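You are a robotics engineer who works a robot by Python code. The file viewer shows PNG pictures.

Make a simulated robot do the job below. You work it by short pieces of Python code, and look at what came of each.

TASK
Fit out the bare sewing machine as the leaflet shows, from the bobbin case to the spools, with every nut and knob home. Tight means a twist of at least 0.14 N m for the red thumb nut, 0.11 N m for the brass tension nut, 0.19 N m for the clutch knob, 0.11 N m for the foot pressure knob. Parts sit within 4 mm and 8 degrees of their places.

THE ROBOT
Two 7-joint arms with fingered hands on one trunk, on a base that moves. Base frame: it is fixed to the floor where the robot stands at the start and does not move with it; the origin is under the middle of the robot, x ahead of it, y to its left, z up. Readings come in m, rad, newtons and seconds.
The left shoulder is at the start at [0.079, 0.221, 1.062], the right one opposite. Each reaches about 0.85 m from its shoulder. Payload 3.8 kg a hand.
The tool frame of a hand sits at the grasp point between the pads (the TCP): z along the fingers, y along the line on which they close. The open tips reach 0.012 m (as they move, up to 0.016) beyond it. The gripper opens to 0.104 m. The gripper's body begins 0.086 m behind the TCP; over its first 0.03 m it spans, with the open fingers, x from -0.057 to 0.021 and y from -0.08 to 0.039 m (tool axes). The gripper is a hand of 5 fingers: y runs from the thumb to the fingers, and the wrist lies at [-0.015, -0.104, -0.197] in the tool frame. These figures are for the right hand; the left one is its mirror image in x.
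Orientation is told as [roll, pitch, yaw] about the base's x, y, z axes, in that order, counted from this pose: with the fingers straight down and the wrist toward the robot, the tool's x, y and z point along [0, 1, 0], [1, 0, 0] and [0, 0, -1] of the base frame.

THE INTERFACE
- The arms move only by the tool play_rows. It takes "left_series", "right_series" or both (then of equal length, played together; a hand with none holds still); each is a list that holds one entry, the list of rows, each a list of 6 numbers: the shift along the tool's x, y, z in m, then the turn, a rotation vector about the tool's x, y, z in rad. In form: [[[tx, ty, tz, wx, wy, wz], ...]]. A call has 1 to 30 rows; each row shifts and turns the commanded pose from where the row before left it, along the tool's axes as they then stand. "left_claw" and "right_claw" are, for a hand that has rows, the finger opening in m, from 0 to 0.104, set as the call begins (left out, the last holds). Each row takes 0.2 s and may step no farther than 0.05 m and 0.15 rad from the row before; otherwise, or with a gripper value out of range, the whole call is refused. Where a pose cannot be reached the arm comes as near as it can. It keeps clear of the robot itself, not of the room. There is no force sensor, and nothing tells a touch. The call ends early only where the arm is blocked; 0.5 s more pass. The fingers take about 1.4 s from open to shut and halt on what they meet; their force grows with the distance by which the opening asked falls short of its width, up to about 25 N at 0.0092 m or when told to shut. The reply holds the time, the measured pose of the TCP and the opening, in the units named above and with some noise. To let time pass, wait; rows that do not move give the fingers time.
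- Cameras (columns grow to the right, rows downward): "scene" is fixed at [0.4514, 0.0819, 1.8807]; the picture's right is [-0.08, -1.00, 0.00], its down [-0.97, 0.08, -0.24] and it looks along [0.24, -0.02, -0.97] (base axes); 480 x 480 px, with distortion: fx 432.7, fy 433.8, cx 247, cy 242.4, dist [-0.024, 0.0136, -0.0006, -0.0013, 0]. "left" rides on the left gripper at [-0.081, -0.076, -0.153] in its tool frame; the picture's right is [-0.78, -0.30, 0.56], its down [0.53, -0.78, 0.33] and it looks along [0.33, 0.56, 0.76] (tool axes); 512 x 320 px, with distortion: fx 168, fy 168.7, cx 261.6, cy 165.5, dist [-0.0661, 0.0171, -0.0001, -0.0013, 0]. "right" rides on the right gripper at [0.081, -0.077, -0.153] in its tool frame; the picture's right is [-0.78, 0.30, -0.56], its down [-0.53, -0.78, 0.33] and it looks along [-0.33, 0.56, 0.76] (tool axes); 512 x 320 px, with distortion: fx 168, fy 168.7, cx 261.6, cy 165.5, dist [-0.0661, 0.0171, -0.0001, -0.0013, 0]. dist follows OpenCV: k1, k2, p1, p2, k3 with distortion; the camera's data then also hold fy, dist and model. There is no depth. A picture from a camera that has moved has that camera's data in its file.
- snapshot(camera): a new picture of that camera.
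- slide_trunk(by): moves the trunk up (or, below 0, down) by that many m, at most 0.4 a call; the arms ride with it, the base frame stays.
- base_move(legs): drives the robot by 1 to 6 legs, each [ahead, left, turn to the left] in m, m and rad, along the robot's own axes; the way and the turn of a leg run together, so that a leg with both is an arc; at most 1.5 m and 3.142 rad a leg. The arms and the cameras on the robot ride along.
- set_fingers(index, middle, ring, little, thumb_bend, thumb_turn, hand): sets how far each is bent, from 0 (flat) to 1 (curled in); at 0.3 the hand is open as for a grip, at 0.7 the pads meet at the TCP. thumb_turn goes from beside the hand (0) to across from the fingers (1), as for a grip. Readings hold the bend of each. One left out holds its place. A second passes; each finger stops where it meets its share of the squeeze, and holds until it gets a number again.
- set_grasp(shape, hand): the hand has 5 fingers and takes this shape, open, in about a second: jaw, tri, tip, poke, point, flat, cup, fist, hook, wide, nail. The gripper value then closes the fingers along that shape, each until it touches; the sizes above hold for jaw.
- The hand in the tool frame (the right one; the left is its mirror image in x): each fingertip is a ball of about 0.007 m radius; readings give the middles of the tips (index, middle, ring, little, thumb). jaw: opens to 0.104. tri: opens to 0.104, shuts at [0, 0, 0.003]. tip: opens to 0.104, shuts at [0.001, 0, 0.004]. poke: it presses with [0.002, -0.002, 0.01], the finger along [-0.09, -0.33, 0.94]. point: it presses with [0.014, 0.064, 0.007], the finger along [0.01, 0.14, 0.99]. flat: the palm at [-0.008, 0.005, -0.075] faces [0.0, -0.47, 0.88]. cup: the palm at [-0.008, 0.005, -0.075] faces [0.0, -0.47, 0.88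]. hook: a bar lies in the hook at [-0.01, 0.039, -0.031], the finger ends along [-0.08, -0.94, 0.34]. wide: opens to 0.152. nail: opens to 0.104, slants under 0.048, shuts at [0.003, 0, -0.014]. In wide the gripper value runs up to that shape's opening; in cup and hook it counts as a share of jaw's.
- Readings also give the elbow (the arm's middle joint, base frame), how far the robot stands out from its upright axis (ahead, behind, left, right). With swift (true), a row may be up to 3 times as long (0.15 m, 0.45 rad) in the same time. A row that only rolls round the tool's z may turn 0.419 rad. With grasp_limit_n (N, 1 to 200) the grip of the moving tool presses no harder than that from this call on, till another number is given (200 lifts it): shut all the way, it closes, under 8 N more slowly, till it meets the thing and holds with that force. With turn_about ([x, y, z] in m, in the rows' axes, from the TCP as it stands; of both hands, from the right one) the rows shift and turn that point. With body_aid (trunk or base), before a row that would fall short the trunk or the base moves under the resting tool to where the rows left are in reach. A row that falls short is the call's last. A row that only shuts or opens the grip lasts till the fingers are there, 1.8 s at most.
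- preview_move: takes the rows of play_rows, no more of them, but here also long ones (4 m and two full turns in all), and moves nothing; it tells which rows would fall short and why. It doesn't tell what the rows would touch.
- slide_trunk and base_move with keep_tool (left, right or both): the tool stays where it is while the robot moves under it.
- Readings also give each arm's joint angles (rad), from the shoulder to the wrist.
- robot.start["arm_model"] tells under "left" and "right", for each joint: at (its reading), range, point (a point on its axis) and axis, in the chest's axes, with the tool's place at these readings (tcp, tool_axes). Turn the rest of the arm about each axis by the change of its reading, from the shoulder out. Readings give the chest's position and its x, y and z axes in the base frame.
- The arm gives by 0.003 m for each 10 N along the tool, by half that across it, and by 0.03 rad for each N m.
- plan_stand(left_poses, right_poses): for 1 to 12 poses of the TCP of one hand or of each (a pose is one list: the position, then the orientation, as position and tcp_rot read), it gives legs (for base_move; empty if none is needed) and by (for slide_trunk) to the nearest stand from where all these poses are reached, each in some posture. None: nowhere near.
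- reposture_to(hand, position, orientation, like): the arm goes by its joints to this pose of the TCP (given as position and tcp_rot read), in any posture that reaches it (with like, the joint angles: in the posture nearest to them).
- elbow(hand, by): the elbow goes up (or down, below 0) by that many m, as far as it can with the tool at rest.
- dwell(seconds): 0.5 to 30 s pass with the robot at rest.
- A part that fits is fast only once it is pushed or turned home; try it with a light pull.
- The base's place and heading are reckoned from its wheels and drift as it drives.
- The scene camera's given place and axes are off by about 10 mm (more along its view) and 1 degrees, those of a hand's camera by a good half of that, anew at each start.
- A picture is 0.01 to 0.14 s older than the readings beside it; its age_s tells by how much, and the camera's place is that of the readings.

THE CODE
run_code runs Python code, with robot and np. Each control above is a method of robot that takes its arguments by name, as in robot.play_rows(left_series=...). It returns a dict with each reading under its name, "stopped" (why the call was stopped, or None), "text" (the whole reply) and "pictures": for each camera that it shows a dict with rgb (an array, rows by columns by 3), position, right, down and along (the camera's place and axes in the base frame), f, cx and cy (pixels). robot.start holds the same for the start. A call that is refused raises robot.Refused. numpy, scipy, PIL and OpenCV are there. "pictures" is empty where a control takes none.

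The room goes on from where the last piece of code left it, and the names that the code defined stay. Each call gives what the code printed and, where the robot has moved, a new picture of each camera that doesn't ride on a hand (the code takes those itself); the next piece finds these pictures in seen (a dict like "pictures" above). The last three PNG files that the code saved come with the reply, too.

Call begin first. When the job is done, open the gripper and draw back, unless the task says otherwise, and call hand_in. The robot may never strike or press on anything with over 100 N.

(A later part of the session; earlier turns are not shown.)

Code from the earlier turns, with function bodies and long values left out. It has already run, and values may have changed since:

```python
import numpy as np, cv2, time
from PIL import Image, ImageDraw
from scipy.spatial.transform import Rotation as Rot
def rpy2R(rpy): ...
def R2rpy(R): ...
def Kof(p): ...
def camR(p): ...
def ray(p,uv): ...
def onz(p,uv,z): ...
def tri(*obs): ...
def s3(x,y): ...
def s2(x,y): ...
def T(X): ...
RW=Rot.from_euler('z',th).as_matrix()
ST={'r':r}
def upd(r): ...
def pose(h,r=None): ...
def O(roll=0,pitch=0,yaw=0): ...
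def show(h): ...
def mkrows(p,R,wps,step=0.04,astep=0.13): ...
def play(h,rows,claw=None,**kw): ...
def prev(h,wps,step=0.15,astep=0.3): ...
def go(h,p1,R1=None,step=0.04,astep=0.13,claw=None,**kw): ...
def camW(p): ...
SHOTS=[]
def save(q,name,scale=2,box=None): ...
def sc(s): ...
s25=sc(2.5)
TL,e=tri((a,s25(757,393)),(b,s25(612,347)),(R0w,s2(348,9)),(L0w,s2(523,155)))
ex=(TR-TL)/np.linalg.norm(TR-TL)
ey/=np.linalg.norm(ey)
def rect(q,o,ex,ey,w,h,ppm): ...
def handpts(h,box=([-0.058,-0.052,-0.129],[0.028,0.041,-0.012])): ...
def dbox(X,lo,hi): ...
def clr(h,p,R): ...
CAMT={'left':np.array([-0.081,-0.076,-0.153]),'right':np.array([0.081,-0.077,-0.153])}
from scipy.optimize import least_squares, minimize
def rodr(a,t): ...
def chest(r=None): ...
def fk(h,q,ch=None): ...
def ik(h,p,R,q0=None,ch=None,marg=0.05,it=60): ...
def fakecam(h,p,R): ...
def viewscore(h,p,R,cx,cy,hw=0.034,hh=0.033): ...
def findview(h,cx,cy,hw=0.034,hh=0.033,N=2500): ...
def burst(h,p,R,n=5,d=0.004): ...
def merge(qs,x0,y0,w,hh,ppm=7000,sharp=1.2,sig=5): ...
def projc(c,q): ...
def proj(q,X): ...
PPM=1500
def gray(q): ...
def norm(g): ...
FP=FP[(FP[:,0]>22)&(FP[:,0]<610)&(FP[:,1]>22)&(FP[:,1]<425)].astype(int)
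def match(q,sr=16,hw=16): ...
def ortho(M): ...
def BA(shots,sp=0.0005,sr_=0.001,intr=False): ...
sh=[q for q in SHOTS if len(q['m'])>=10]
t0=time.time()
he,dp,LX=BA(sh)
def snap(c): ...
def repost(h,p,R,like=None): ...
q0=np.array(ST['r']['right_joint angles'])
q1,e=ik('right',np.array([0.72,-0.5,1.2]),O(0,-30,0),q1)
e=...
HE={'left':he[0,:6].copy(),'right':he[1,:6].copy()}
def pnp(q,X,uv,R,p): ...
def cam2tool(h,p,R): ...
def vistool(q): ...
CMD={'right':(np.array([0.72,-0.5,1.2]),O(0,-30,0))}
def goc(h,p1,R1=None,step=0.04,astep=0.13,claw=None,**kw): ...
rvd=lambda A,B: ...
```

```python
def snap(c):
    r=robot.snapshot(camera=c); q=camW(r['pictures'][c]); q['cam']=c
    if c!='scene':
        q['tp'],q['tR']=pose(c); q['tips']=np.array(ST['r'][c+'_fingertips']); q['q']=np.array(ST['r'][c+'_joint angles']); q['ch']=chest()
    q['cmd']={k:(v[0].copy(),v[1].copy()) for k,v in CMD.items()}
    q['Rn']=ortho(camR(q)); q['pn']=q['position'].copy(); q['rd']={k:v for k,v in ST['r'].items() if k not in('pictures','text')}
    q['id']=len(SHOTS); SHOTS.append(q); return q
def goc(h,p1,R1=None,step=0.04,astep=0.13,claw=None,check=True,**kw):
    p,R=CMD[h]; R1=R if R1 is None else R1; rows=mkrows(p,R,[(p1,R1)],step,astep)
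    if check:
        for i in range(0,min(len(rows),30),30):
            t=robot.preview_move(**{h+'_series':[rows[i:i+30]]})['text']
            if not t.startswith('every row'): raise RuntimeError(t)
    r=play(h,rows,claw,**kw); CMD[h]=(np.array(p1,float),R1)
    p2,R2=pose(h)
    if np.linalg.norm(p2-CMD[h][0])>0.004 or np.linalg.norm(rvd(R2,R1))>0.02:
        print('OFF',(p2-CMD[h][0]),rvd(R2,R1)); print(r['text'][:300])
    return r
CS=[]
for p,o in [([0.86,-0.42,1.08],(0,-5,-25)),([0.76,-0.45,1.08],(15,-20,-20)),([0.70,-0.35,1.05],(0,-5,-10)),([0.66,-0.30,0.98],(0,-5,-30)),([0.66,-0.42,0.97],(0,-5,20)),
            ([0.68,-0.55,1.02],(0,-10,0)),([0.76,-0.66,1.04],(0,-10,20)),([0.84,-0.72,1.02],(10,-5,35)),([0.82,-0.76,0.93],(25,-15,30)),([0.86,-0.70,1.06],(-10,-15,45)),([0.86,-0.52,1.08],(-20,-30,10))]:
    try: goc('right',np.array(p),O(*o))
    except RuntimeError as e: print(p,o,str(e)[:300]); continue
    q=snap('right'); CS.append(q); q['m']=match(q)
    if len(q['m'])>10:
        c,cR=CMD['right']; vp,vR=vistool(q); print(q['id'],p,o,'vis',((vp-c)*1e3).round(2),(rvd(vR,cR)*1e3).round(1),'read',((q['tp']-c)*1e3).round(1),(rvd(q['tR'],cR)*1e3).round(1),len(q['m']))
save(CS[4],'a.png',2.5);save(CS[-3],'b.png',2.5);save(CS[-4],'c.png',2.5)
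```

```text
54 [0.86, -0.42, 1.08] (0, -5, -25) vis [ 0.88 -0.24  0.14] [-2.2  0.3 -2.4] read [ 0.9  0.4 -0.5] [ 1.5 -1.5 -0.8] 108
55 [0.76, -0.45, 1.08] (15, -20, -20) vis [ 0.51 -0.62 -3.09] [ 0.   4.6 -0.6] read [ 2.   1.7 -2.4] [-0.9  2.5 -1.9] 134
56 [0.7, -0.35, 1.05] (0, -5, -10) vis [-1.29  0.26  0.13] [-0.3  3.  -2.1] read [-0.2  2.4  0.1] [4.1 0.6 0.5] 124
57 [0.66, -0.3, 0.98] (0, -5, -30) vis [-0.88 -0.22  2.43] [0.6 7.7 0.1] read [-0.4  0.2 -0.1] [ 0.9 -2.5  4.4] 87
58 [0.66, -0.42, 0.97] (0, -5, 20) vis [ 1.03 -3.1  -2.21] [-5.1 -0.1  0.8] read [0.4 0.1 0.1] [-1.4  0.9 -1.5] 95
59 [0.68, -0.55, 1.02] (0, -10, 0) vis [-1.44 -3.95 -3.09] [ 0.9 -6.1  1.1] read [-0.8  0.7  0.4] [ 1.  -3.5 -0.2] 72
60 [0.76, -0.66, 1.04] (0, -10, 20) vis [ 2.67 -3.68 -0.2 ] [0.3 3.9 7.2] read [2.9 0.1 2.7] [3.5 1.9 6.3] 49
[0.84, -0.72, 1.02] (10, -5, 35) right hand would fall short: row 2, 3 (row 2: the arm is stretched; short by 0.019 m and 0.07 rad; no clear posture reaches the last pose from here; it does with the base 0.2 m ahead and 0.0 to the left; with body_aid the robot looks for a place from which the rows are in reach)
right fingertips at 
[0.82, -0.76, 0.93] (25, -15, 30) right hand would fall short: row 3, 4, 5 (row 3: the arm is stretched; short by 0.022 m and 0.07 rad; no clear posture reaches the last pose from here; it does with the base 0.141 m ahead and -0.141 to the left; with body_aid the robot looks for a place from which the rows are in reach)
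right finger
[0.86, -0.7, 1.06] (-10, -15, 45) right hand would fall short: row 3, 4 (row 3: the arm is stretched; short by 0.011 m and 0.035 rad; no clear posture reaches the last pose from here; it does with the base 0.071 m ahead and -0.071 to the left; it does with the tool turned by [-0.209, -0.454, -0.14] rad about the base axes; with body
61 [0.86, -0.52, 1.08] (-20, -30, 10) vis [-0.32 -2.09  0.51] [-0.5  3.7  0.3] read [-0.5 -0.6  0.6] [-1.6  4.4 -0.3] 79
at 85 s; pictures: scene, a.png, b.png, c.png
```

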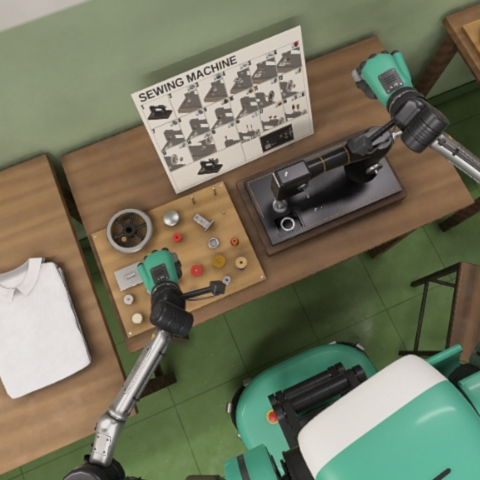

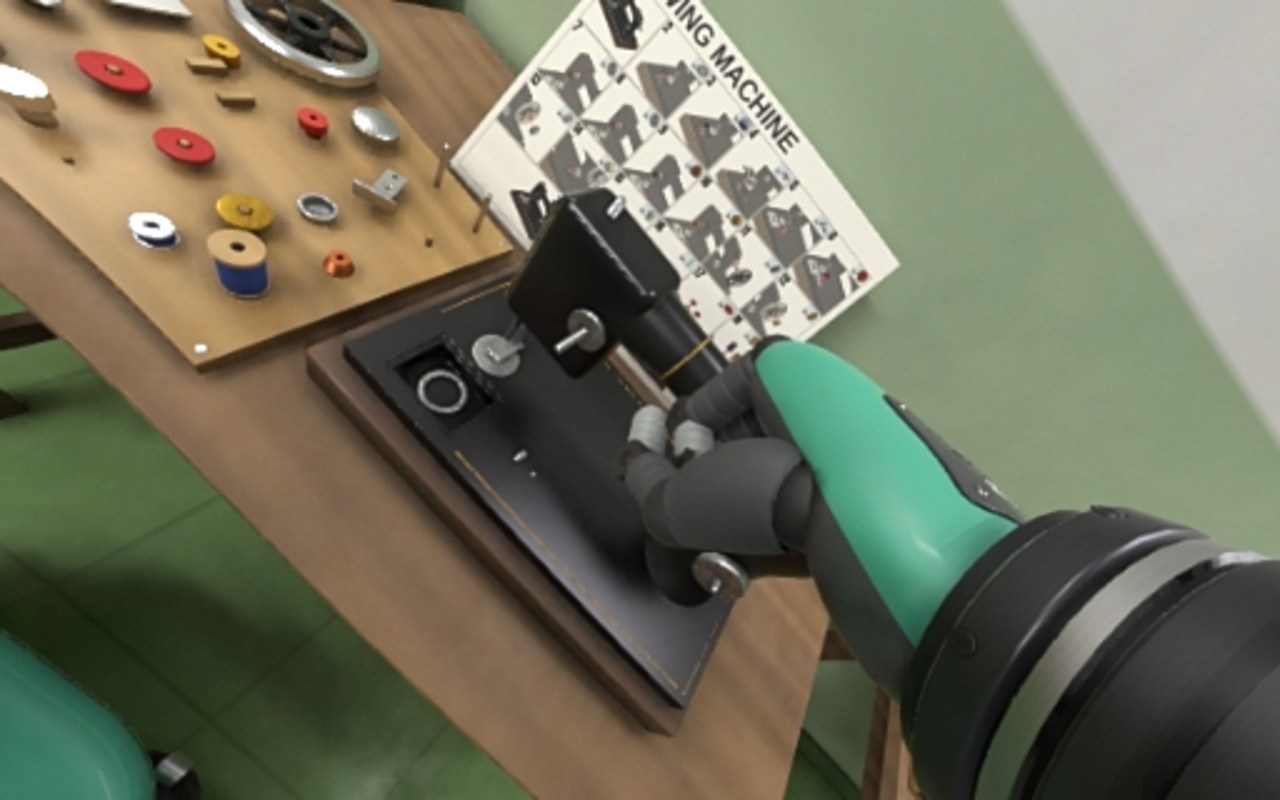

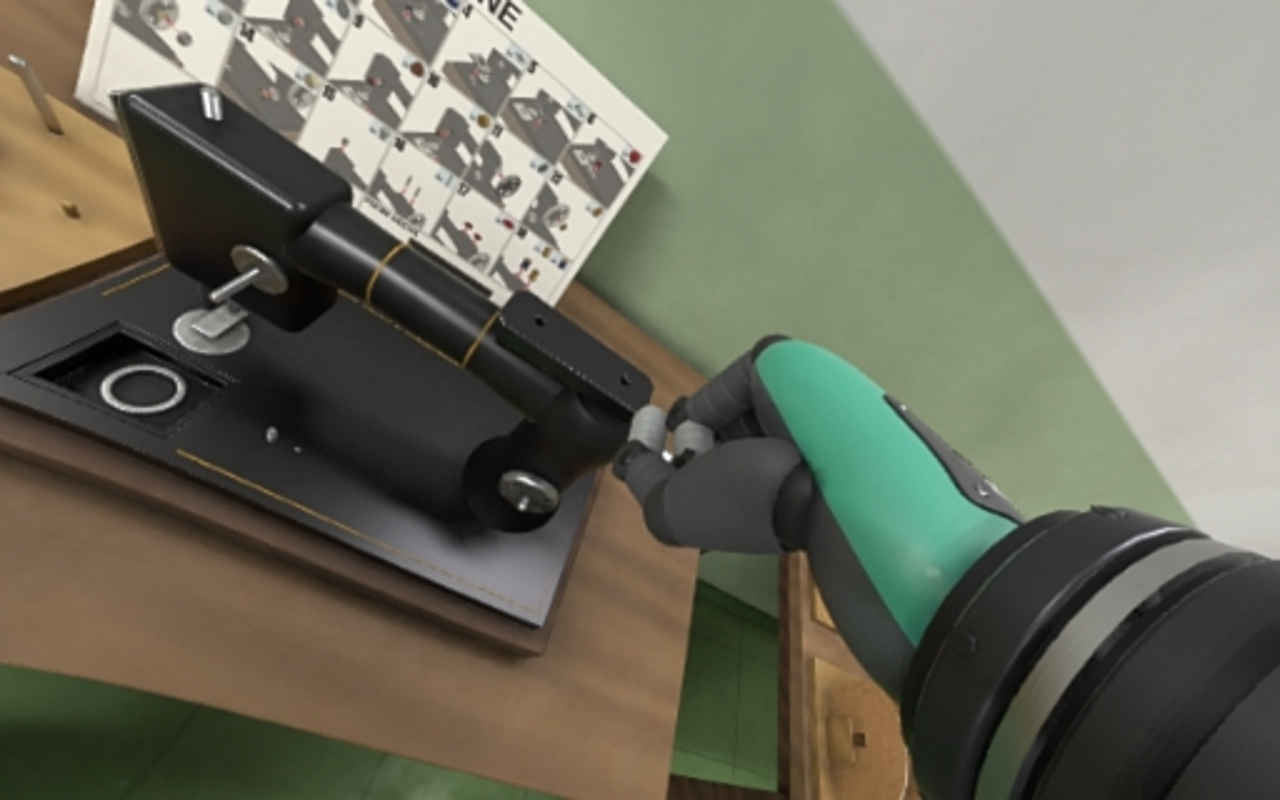

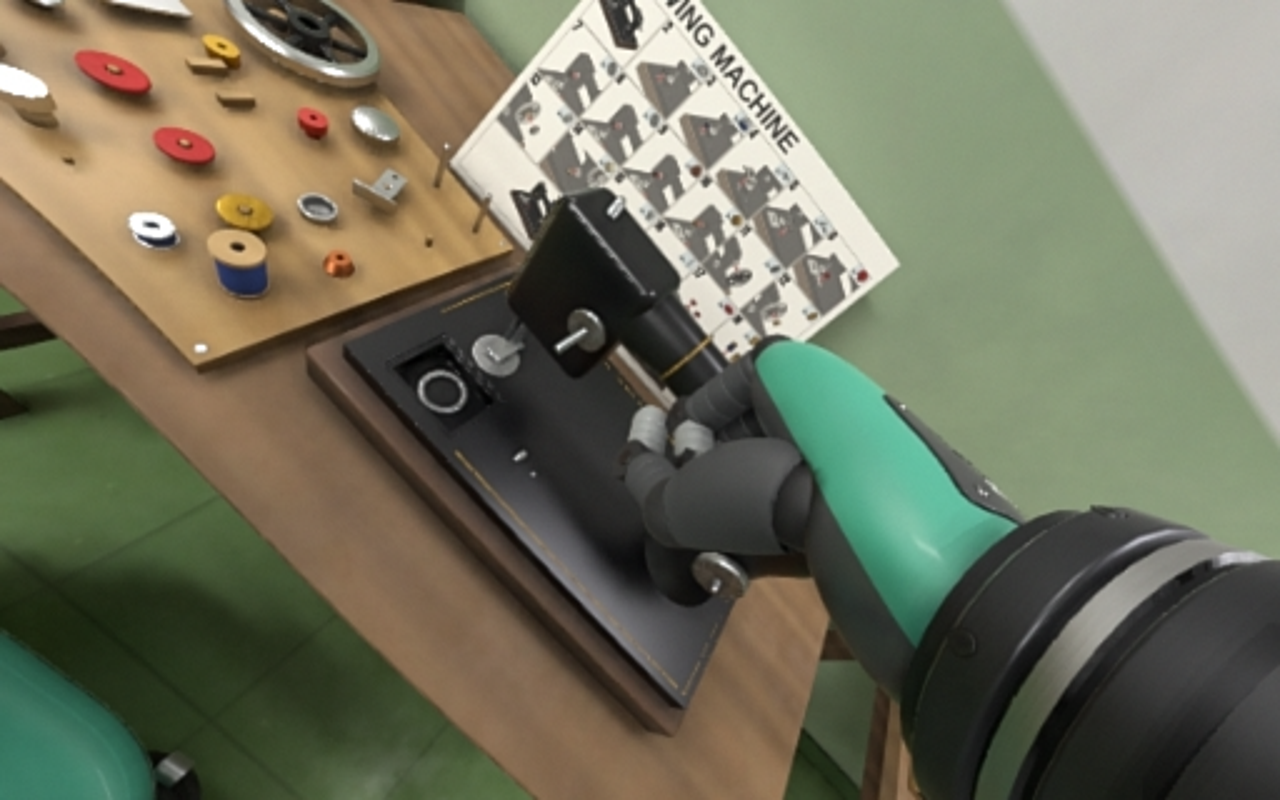

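```python
goc('right',np.array([0.70,-0.52,1.10]),O(0,-15,0))
repost('left',[0.72,0.0,0.97],O(0,-10,0),ST['r']['left_joint angles']); CMD['left']=(np.array([0.72,0.0,0.97]),O(0,-10,0))
for p,o in [([0.72,0.0,0.97],(0,-20,0)),([0.74,-0.08,0.92],(0,-20,-20)),([0.76,-0.12,0.98],(0,-20,-45)),([0.70,-0.16,0.96],(-10,-25,-30)),([0.66,-0.2,0.93],(0,-20,-15)),([0.70,-0.10,1.05],(20,-30,0)),([0.82,0.02,0.98],(0,-30,-30)),([0.80,0.10,0.92],(-20,-20,-25)),([0.74,0.0,0.95],(0,-15,0))]:
    try: goc('left',np.array(p),O(*o))
    except RuntimeError as e: print(p,o,str(e)[:300]); continue
    q=snap('left'); CS.append(q); q['m']=match(q)
    if len(q['m'])>10:
        c,cR=CMD['left']; vp,vR=vistool(q); print(q['id'],p,o,'vis',((vp-c)*1e3).round(2),(rvd(vR,cR)*1e3).round(1),'read',((q['tp']-c)*1e3).round(1),(rvd(q['tR'],cR)*1e3).round(1),len(q['m']))
save(CS[-7],'a.png',2.5);save(CS[-6],'b.png',2.5);save(CS[-5],'c.png',2.5)
```

```text
62 [0.72, 0.0, 0.97] (0, -20, 0) vis [-1.3  -0.61 -0.04] [ 1.1 -0.3 -0.7] read [0.  1.  0.4] [ 1.9  4.1 -3.7] 112
63 [0.74, -0.08, 0.92] (0, -20, -20) vis [-0.61 -1.67 -0.84] [-2.7 -1.1  6.7] read [-1.2  0.   0.1] [-1.4  1.6  4. ] 126
64 [0.76, -0.12, 0.98] (0, -20, -45) vis [-2.81 -2.14  0.39] [ 1.3 -4.   1.6] read [-0.2 -1.5  0.9] [ 1.3 -2.7 -0.9] 81
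65 [0.7, -0.16, 0.96] (-10, -25, -30) vis [-2.41 -2.33  0.65] [-1.  -6.3  7.3] read [ 0.1  0.8 -0.5] [ 1.4 -3.9  1.8] 67
66 [0.66, -0.2, 0.93] (0, -20, -15) vis [-0.86 -1.99 -0.62] [-1.9 -6.9  2.1] read [-1.7 -0.   1.4] [-0.8 -2.8  1.5] 77
67 [0.7, -0.1, 1.05] (20, -30, 0) vis [-0.66 -0.62 -0.4 ] [-1.2  1.   1.1] read [-1.1  0.9  0. ] [0.8 1.6 2.1] 107
68 [0.82, 0.02, 0.98] (0, -30, -30) vis [-2.05  0.06  0.08] [ 2.3 -0.6  0. ] read [-0.3  0.3  0.6] [ 2.3  0.5 -1.7] 134
69 [0.8, 0.1, 0.92] (-20, -20, -25) vis [-1.98  0.78 -0.18] [-5.  -0.1  1.9] read [ 0.  -0.1 -1.2] [-3.8  2.9  1.3] 134
70 [0.74, 0.0, 0.95] (0, -15, 0) vis [-2.08 -1.62  0.18] [-0.3 -8.4  7.6] read [-1.5 -0.3  0.7] [-0.9 -6.2  5.4] 89
at 99 s; pictures: scene, a.png, b.png, c.png
```

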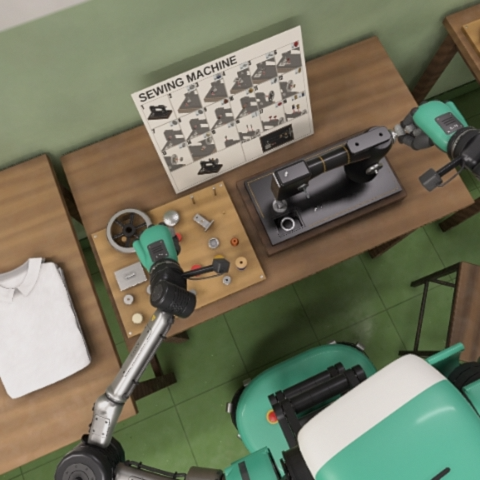

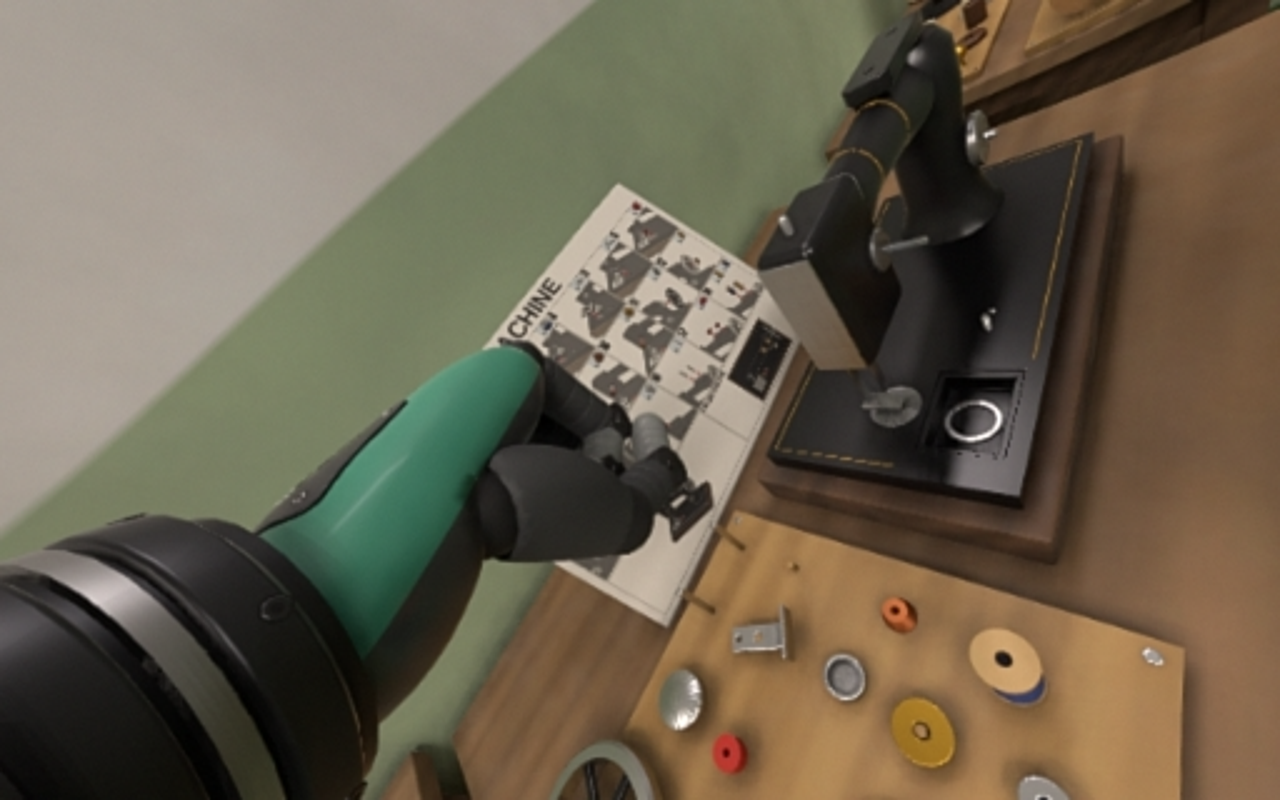

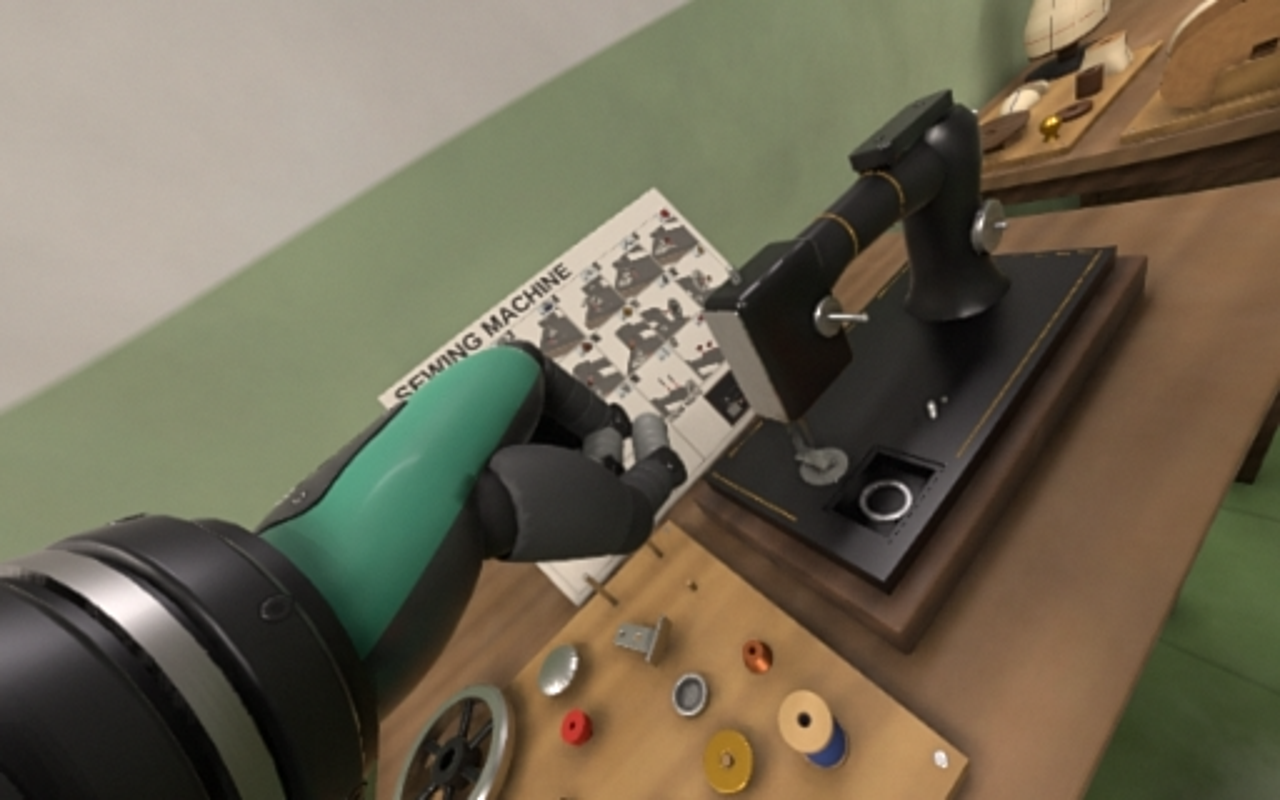

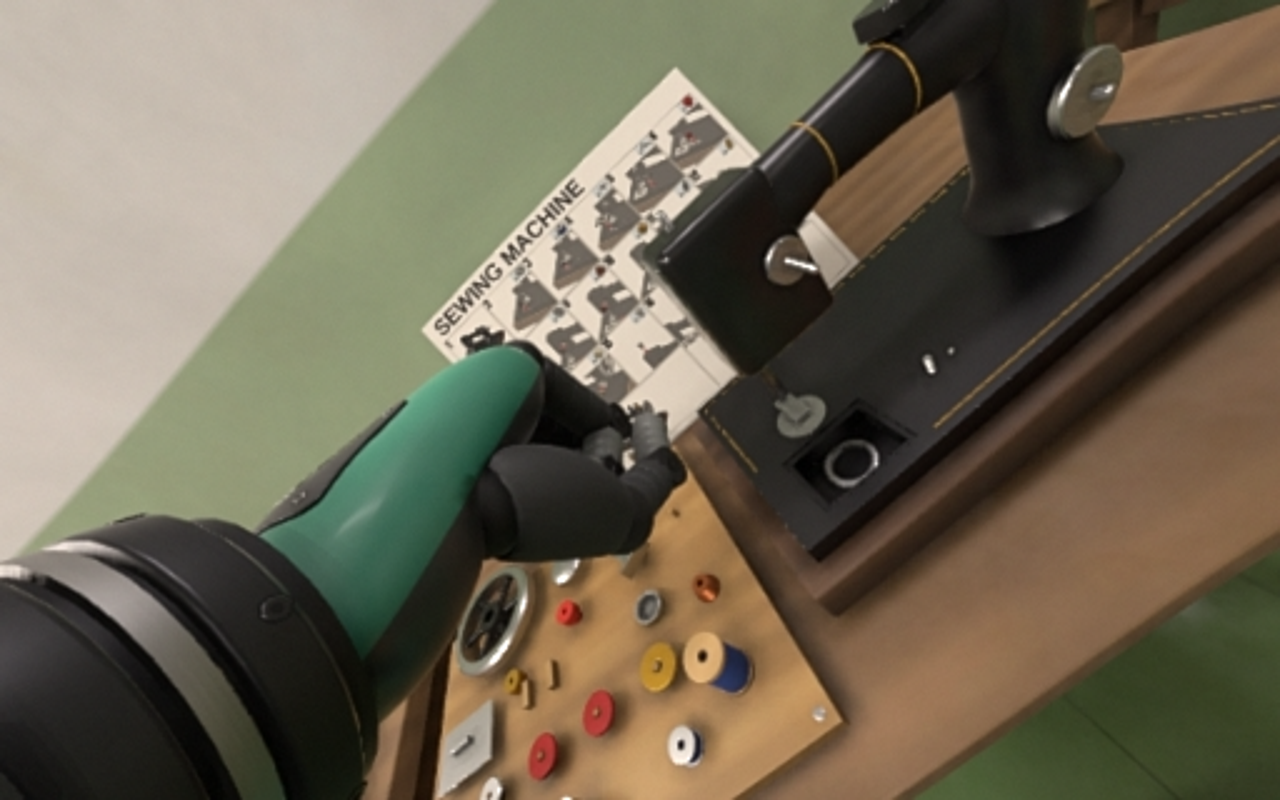

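```python
CAMT={'left':np.array([-0.0813,-0.0769,-0.153]),'right':np.array([0.0811,-0.0769,-0.153])}
for h in('left','right'):
    qs=[q for q in SHOTS if q['cam']==h]
    t=np.array([q['tR'].T@(q['pn']-q['tp']) for q in qs]); Rs=Rot.from_matrix([q['tR'].T@q['Rn'] for q in qs]); print(t.mean(0),Rs.mean().as_matrix().T); ST['CR'+h]=Rs.mean().as_matrix()
def toolest(q):
    h=q['cam']; R2=q['Rn']@ST['CR'+h].T; R=Rot.from_matrix([q['tR'],R2]).mean().as_matrix()
    ps=[q['tp'],q['pn']-R@CAMT[h]]
    if h in q.get('cmd',{}) and np.linalg.norm(q['cmd'][h][0]-q['tp'])<0.003: ps.append(q['cmd'][h][0])
    return np.mean(ps,0),R
def BA2(shots,sp=0.0006,sr_=0.0015,sig_i=(0.02,3,3,0.02,0.01),it=8,armoff=1e-6):
    n=len(shots); nf=len(FP); B=np.array([ex,ey,np.cross(ex,ey)]).T
    tl=[toolest(q) for q in shots]
    obs=[(np.array(list(q['m'].keys())),np.array(list(q['m'].values()))) for q in shots]
    G=2*14+6; x=np.zeros(G+2*nf+6*n)
    pri=np.r_[np.tile([0.01]*3+[0.02]*3+list(sig_i)+[armoff]*3,2),[0.1]*6,[0.02]*(2*nf),np.tile([sp]*3+[sr_]*3,n)]
    def f(k,e,pl,fp,d):
        q=shots[k]; h=q['cam']; ii,uv=obs[k]; tp,tR=tl[k]
        X=TL+pl[:3]+np.c_[FP[ii]/PPM+fp,np.zeros(len(ii))]@(B@Rot.from_rotvec(pl[3:]).as_matrix()).T
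        tR=Rot.from_rotvec(d[3:]).as_matrix()@tR; Rn=tR@ST['CR'+h]; p=tp+d[:3]+e[11:14]+tR@CAMT[h]+Rn@e[:3]; R=Rn@Rot.from_rotvec(e[3:6]).as_matrix()
        qq=dict(f=168*(1+e[6]),fy=168.7*(1+e[6]),cx=261.6+e[7],cy=165.5+e[8],dist=np.array([-0.0661+e[9],0.0171+e[10],-0.0001,-0.0013,0]))
        return (projc((X-p)@R,qq)-uv)/0.12
    for _ in range(it):
        H=np.diag(1/pri**2); g=x/pri**2; allr=[]
        for k,q in enumerate(shots):
            o=14*int(q['cam']=='right'); ii=obs[k][0]; od=G+2*nf+6*k
            idx=np.r_[o:o+14,28:34,od:od+6]; v=x[idx]; fp=x[G:G+2*nf].reshape(-1,2)[ii]
            F=lambda v,fp:f(k,v[:14],v[14:20],fp,v[20:]); r0=F(v,fp); m=len(ii)
            J=np.zeros((2*m,26+2*m))
            for j in range(26): vv=v.copy(); vv[j]+=1e-6; J[:,j]=((F(vv,fp)-r0)/1e-6).ravel()
            for j in range(2):
                ff=fp.copy(); ff[:,j]+=1e-6; D=(F(v,ff)-r0)/1e-6; J[2*np.arange(m),26+2*np.arange(m)+j]=D[:,0]; J[2*np.arange(m)+1,26+2*np.arange(m)+j]=D[:,1]
            w=np.repeat(1/(1+(r0**2).sum(1)/2),2); idx=np.r_[idx,(G+2*ii[:,None]+np.arange(2)).ravel()]
            H[np.ix_(idx,idx)]+=J.T@(J*w[:,None]); g[idx]+=J.T@(w*r0.ravel()); allr.append(r0.ravel())
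        x-=np.linalg.solve(H,g)
    sd=np.sqrt(np.diag(np.linalg.inv(H))); allr=np.concatenate(allr); dp=x[G+2*nf:].reshape(-1,6)
    print('med px',0.12*np.median(np.abs(allr)),'cost',np.log(1+allr**2/2).sum(),'pose rms',np.sqrt((dp**2).mean(0))*1e3); print(x[:28].reshape(2,14)); print(sd[:28].reshape(2,14))
    pl=x[28:34]; X=TL+pl[:3]+np.c_[FP/PPM+x[G:G+2*nf].reshape(-1,2),np.zeros(nf)]@(B@Rot.from_rotvec(pl[3:]).as_matrix()).T
    return x[:28].reshape(2,14),dp,X
sh=[q for q in SHOTS if 'm' in q and len(q['m'])>=10 and not 43<=q['id']<=53]
t0=time.time()
r1=BA2(sh,sig_i=[1e-7]*5); r2=BA2(sh); r3=BA2(sh,armoff=0.01); print(time.time()-t0)
for q,d in zip(sh,r2[1]): print(q['id'],(d*1000).round(1),end=' ')
```

```text
[-0.0818 -0.077  -0.1525] [[-0.7762 -0.296   0.5566]
 [ 0.5347 -0.7769  0.3325]
 [ 0.334   0.5557  0.7614]]
[ 0.081  -0.0769 -0.1532] [[-0.7758  0.2962 -0.5572]
 [-0.5353 -0.7765  0.3325]
 [-0.3342  0.5562  0.7609]]
med px 0.035314726358414816 cost 1226.3730988853454 pose rms [0.5123 0.437  0.538  0.8513 1.0545 0.7685]
[[ 0.0006 -0.0019 -0.0027  0.0067  0.0042 -0.0023  0.     -0.     -0.     -0.     -0.     -0.     -0.      0.    ]
 [ 0.0021 -0.0023 -0.004  -0.014   0.0078  0.0062  0.     -0.     -0.     -0.     -0.      0.      0.     -0.    ]]
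[[0.0003 0.0003 0.0002 0.0005 0.0005 0.0006 0.     0.     0.     0.     0.     0.     0.     0.    ]
 [0.0003 0.0003 0.0002 0.0005 0.0005 0.0005 0.     0.     0.     0.     0.     0.     0.     0.    ]]
med px 0.03135621197599647 cost 1091.6173533623996 pose rms [0.4621 0.3631 0.479  0.6197 0.8619 0.5737]
[[ 0.0003 -0.002  -0.003   0.0078  0.0019 -0.0025  0.0018 -0.5494 -0.403   0.     -0.0001 -0.     -0.      0.    ]
 [ 0.0013 -0.0031 -0.004  -0.0133  0.0069  0.0059  0.002  -0.3454 -0.424  -0.0005  0.0003  0.      0.     -0.    ]]
[[0.0003 0.0003 0.0003 0.0006 0.0008 0.0006 0.0008 0.127  0.0804 0.0003 0.0001 0.     0.     0.    ]
 [0.0003 0.0003 0.0003 0.0005 0.0006 0.0005 0.0008 0.0895 0.0524 0.0002 0.0001 0.     0.     0.    ]]
med px 0.03125533382964818 cost 1090.6853655670775 pose rms [0.4487 0.3514 0.4748 0.6211 0.8518 0.5616]
[[ 0.001  -0.0012 -0.0029  0.0074  0.0015 -0.0025  0.0021 -0.519  -0.398   0.0001 -0.     -0.0001 -0.0002  0.0008]
 [ 0.002  -0.003  -0.0042 -0.0128  0.0065  0.006   0.0017 -0.3489 -0.4355 -0.0005  0.0003  0.0001  0.0002 -0.0009]]
[[0.0004 0.0007 0.0004 0.0006 0.0008 0.0006 0.0008 0.1282 0.0809 0.0003 0.0001 0.0071 0.0071 0.0071]
 [0.0004 0.0003 0.0004 0.0006 0.0007 0.0005 0.0008 0.0895 0.0528 0.0002 0.0001 0.0071 0.0071 0.0071]]
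7.919833183288574
0 [ 0.5  0.2  0.3 -0.6 -0.9  1. ] 1 [ 1.  -0.2 -0.6  1.1  0.8  0.3] 2 [-0.2  0.1  0.5  0.4 -0.2  0.3] 3 [-0.5  0.4  0.3 -0.6  0.2  0.4] 4 [-0.4 -0.4  0.3  0.4 -0.6  0.3] 5 [-0.9 -0.4  0.1  0.2  0.4 -0.5] 6 [-0.2  0.3  0.  -0.2  0.1  0.3] 7 [-0.7  0.6 -0.4 -0.8  0.2  0.3] 8 [ 1.2  0.6  0.4 -0.2 -0.   0.9] 9 [ 0.3 -0.  -0.  -1.   0.3  0.4] 10 [-0.4  0.3  0.5 -0.8 -0.  -0.1] 11 [ 0.6 -0.   0.1  1.3 -0.  -0.4] 12 [ 0.   0.1  0.5 -0.1 -0.  -0.9] 13 [ 0.6 -0.6  0.5 -0.6 -0.  -0.5] 14 [-0.6  0.5 -0.7  0.1  0.3 -0.1] 15 [ 0.3 -0.1  0.4 -1.  -0.5  0.9] 16 [ 0.1 -0.6 -0.5 -0.6  0.5 -0.5] 17 [-0.1  0.3 -0.8 -0.2  0.4 -0.2] 18 [ 0.3  0.4 -0.7  0.5  0.1 -0.2] 19 [-0.2  0.3  0.4  0.3  0.6 -0.2] 20 [-0.1  0.3  0.5  0.5 -0.2 -1. ] 21 [-0.3 -0.5 -0.1 -0.4 -0.1  0.2] 22 [-0.1  0.4  0.6  0.6 -0.2  0.4] 23 [ 0.1 -0.2 -0.4 -0.5  0.7 -0. ] 24 [-0.2 -0.1 -0.5 -0.1  0.5  0.3] 25 [-0.8  0.7  0.  -0.6  1.  -0.5] 26 [ 0.7 -0.4 -0.2 -0.3  0.1  1.7] 27 [-0.5 -0.2  0.7  0.  -1.2 -0.7] 28 [ 0.3  0.3  0.  -0.8 -0.4 -0.4] 29 [ 0.3  0.3  0.1 -0.8  0.3  0.3] 30 [-0.1  0.5  0.5 -0.4  0.7  0.2] 31 [ 0.2 -0.5  0.6 -0.1 -2.1 -0.5] 32 [-0.2 -0.1  0.4 -0.2 -0.9  0.7] 33 [-0.2 -0.4 -0.3 -0.1 -0.1 -0.6] 34 [ 0.1 -0.2  0.2 -0.2 -0.8 -0.2] 35 [ 0.1 -0.1  0.9  0.9 -1.3 -0.4] 36 [ 0.2 -0.3 -0.2  0.4 -0.1 -0.7] 38 [-0.1 -0.4 -0.1  1.1 -0.1 -0.7] 39 [ 0.3 -0.8 -0.2 -0.1  0.4 -1. ] 40 [-0.3 -0.5  0.4  0.5 -0.9 -1.2] 41 [ 0.2  0.3 -1.   0.2  0.4  0.8] 42 [ 0.7  0.1  0.3 -0.7 -1.3  0.6] 54 [ 0.7  0.2 -0.4 -0.8 -1.2  0.2] 55 [-0.3  0.3 -0.2  0.6  1.1 -0.2] 56 [ 0.1 -0.3  0.1 -0.9 -0.6 -0.6] 57 [ 0.7 -0.1  0.5  0.3 -1.5 -0.7] 58 [ 0.4 -0.2 -0.   0.1  0.2 -0.4] 59 [-0.3 -0.2  0.   0.6  0.6  0.1] 60 [-0.8  0.1 -1.8 -0.6  4.4  0. ] 61 [-0.5  0.1  0.   1.2  0.2 -0.1] 62 [-0.1 -0.6  0.3 -0.1 -0.1  0.7] 63 [ 0.6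  0.1 -0.5  0.5  0.7  0.1] 64 [-0.9  0.3 -0.4  0.3 -0.  -0.7] 65 [-0.5 -0.   0.3 -1.7 -0.6  0.5] 66 [ 0.2  0.1  0.1  0.1 -0.3 -0.2] 67 [ 0.2 -0.1 -0.2 -0.3  0.2  0.7] 68 [-0.1  0.5 -0.6 -0.5 -0.1 -0. ] 69 [-0.1  0.6 -0.3 -0.3  0.1 -0.7] 70 [-0.3 -0.6  0.   0.8  0.1 -0.1]
at 99 s; pictures: none, as the robot has not moved
```

```python
CAL={'left':r2[0][0].copy(),'right':r2[0][1].copy()}; LX=r2[2].copy()
def setcam(q,tp,tR):
    h=q['cam']; e=CAL[h]; Rn=tR@ST['CR'+h]; q['position']=tp+tR@CAMT[h]+Rn@e[:3]; R=Rn@Rot.from_rotvec(e[3:6]).as_matrix()
    q['right'],q['down'],q['along']=R.T
    q.update(f=168*(1+e[6]),fy=168.7*(1+e[6]),cx=261.6+e[7],cy=165.5+e[8],dist=np.array([-0.0661+e[9],0.0171+e[10],-0.0001,-0.0013,0]),vp=tp,vR=tR); return q
WOFF=np.zeros(3)
def cal(q,use=True,sp=0.0005,sr_=0.0012):
    tp,tR=toolest(q); setcam(q,tp,tR); q['nm']=0
    if use:
        if 'm' not in q: q['m']=match(q,sr=8)
        if len(q['m'])>=8:
            ii=np.array(list(q['m'].keys())); uv=np.array(list(q['m'].values())); x=np.zeros(6); pr=np.array([sp]*3+[sr_]*3)
            def F(x): return ((proj(setcam(q,tp+x[:3],Rot.from_rotvec(x[3:]).as_matrix()@tR),LX[ii])-uv)/0.12)
            for _ in range(6):
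                r0=F(x); J=np.array([((F(x+1e-6*np.eye(6)[j])-r0)/1e-6).ravel() for j in range(6)]).T; w=np.repeat(1/(1+(r0**2).sum(1)/2),2)
                x=x-np.linalg.solve(J.T@(J*w[:,None])+np.diag(1/pr**2),J.T@(w*r0.ravel())+x/pr**2)
            F(x); q['nm']=len(ii); q['dx']=x
    return q
for q in SHOTS: cal(q)
_snap=snap
def snap(c,use=True):
    q=_snap(c); return cal(q,use) if c!='scene' else q
def unit(v): v=np.array(v,float); return v/np.linalg.norm(v)
def basis(N):
    N=unit(N); a=np.cross(N,[0,0,1.]) if abs(N[2])<0.9 else np.cross([0,1.,0],N); a=unit(a); return a,np.cross(N,a)
def circ(C,N,r,n=48):
    a,b=basis(N); t=np.linspace(0,2*np.pi,n+1)[:,None]; return np.array(C)+r*(np.cos(t)*a+np.sin(t)*b)
def view(q,X,size=0.06,px=400,lines=(),up=None,gam=0.75,label=None):
    X=np.array(X,float); d=unit(X-q['position']); D=np.linalg.norm(X-q['position'])
    if up is None: up=np.array([0,0,1.]) if abs(d[2])<0.97 else np.array([1.,0,0])
    e1=unit(np.cross(d,up)); e2=np.cross(d,e1); ppm=px/size; o=X-e1*size/2-e2*size/2
    im=rect(q,o,e1,e2,size+1e-9,size+1e-9,ppm); im=np.ascontiguousarray((255*(im/255.)**gam).astype(np.uint8))
    cols=[(0,255,0),(0,255,255),(255,0,255),(255,255,0),(255,128,0)]
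    for k,L in enumerate(lines):
        L=np.atleast_2d(L); v=L-q['position']; Y=q['position']+v*(D/(v@d))[:,None]-o; uv=np.c_[Y@e1,Y@e2]*ppm
        if len(uv)==1: cv2.drawMarker(im,tuple(int(round(x)) for x in uv[0]),cols[k%5],cv2.MARKER_CROSS,10,1)
        else: cv2.polylines(im,[np.round(uv*16).astype(np.int32)],False,cols[k%5],1,cv2.LINE_AA,4)
    cv2.putText(im,str(q.get('id','')) + ('' if label is None else ' '+label),(4,14),cv2.FONT_HERSHEY_SIMPLEX,0.45,(255,255,0),1,cv2.LINE_AA)
    VW.append((q,o,e1,e2,ppm)); return im
VW=[]
def sheet(ims,name='a.png',cols=4):
    ims=list(ims); hh,ww=ims[0].shape[:2]
    while len(ims)%cols: ims.append(np.zeros_like(ims[0]))
    Image.fromarray(np.vstack([np.hstack(ims[i:i+cols]) for i in range(0,len(ims),cols)])).save(name)
def vis(q,X,m=8):
    c=(np.array(X)-q['position'])@camR(q)
    if c[2]<0.02 or abs(c[0]/c[2])>2 or abs(c[1]/c[2])>1.4: return False
    u,v=projc(c,q); uu=u if q['cam']=='left' else 523-u
    return m<u<512-m and m<v<320-m and (uu>280 or v<130)
def best(X,n=4,qs=None):
    L=[(((np.array(X)-q['position'])@q['along'])*0.5+0.5*np.linalg.norm(X-q['position']),q['id']) for q in (qs or SHOTS) if q['cam']!='scene' and vis(q,X)]
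    return [SHOTS[i] for _,i in sorted(L)[:n]]
Q=SHOTS
obs={'case':[(37,1144,237),(40,897,408),(64,845,677),(58,317,207)],
'bobbin':[(40,1018,581),(15,1172,565),(58,152,226),(66,685,745)],
'plate':[(37,773,440),(38,818,646),(15,750,550)],
'guide':[(37,1034,181),(38,1166,342),(40,833,340),(64,757,637)],
'rednut':[(37,936,267),(38,1033,447),(40,744,411),(64,726,752)],
'disc1':[(37,868,487),(38,946,740),(40,654,618),(15,824,600)],
'disc2':[(37,778,533),(38,826,772),(40,585,651),(15,752,630)],
'spring':[(40,1008,374),(15,1150,390),(64,895,610),(58,340,257)],
'brassnut':[(37,836,366),(38,901,554),(15,803,489),(58,220,46)],
'wheel':[(37,750,297),(38,787,444),(15,734,417)],
'washer':[(40,940,479),(15,1093,481),(64,921,732),(58,244,210)],
'clutch':[(37,892,219),(38,969,364),(40,728,362),(64,680,699)],
'cream':[(37,824,617),(40,595,741),(15,786,704)],
'foot':[(37,1120,484),(40,812,654),(15,1001,627)],
'pin1':[(37,970,92),(38,1084,224),(40,778,264),(15,916,273)],
'pin2':[(37,1077,10),(38,1248,123),(40,855,209),(15,995,222)],
'felt1':[(37,1090,371),(40,830,533),(15,992,525),(58,185,145)],
'felt2':[(37,971,433),(40,734,580),(15,903,565),(38,1093,699)],
'blue':[(40,1111,455),(64,1004,659),(58,237,247),(66,703,656)],
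'yellow':[(37,992,530),(40,696,684),(15,908,658)],
'screw':[(58,201,349),(64,1153,657),(65,941,760),(66,819,714)]}
PX={}
for k,v in obs.items():
    X,e=tri(*[(Q[i],s25(x,y)) for i,x,y in v]); PX[k]=X; print(k,X,(e*1e3).round(1))
```

```text
case [ 0.7355 -0.0988  0.7829] [0.6 0.  0.6 0.2]
bobbin [ 0.6339 -0.0921  0.7831] [0.3 0.3 1.3 1.4]
plate [0.7432 0.1262 0.7923] [0.8 1.  0.3]
guide [ 0.8027 -0.0939  0.7863] [0.1 0.7 1.2 0.6]
rednut [ 0.7864 -0.0184  0.7921] [0.1 0.8 1.6 0.7]
disc1 [0.6884 0.091  0.7854] [0.7 0.8 0.4 0.2]
disc2 [0.689  0.1532 0.7839] [1.2 0.9 0.8 0.3]
spring [ 0.7184 -0.1504  0.7864] [0.3 0.1 0.4 0.7]
brassnut [0.7689 0.0652 0.7846] [0.2 0.5 0.5 0.3]
wheel [0.8523 0.0868 0.7993] [0.6 0.6 0.3]
washer [ 0.6863 -0.0924  0.7864] [0.3 0.2 0.5 0.1]
clutch [ 0.8413 -0.0241  0.7888] [0.4 0.3 0.6 0.7]
cream [0.6355 0.149  0.7859] [0.5 0.5 0.3]
foot [ 0.6358 -0.0003  0.799 ] [0.4 0.3 0.5]
pin1 [ 0.86   -0.0948  0.8234] [0.6 0.3 0.3 0.4]
pin2 [ 0.8597 -0.1561  0.8231] [0.7 0.8 0.7 0.8]
felt1 [ 0.6875 -0.0319  0.7861] [0.5 0.2 0.4 0.4]
felt2 [0.6879 0.0297 0.7869] [0.5 0.5 0.2 0.2]
blue [ 0.6545 -0.1417  0.8139] [0.2 0.2 0.3 0.4]
yellow [0.6389 0.0545 0.8149] [0.4 0.3 0.1]
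screw [ 0.6068 -0.1766  0.7739] [0.3 0.3 0.2 0.1]
at 99 s; pictures: none, as the robot has not moved
```

```python
ims=[]
for k,s in[('case',0.05),('bobbin',0.05),('plate',0.08),('guide',0.07)]:
    ims+=[view(q,PX[k],s,300,[PX[k]],label=k) for q in best(PX[k],5)]
sheet(ims,'a.png',5)
H0,e=tri((Q[31],s25(306,547)),(Q[32],s25(339,479)),(Q[34],s25(132,425)),(Q[58],s25(442,391)),(Q[64],s25(972,421)),(Q[66],s25(852,463)));print(H0,e)
sheet([view(q,H0,0.09,480,[H0],gam=0.5) for q in best(H0,6)],'b.png',3)
```

```text
[ 0.6995 -0.2908  0.8033] [0.0004 0.0011 0.0002 0.0002 0.0006 0.0011]
at 99 s; pictures: a.png, b.png
```

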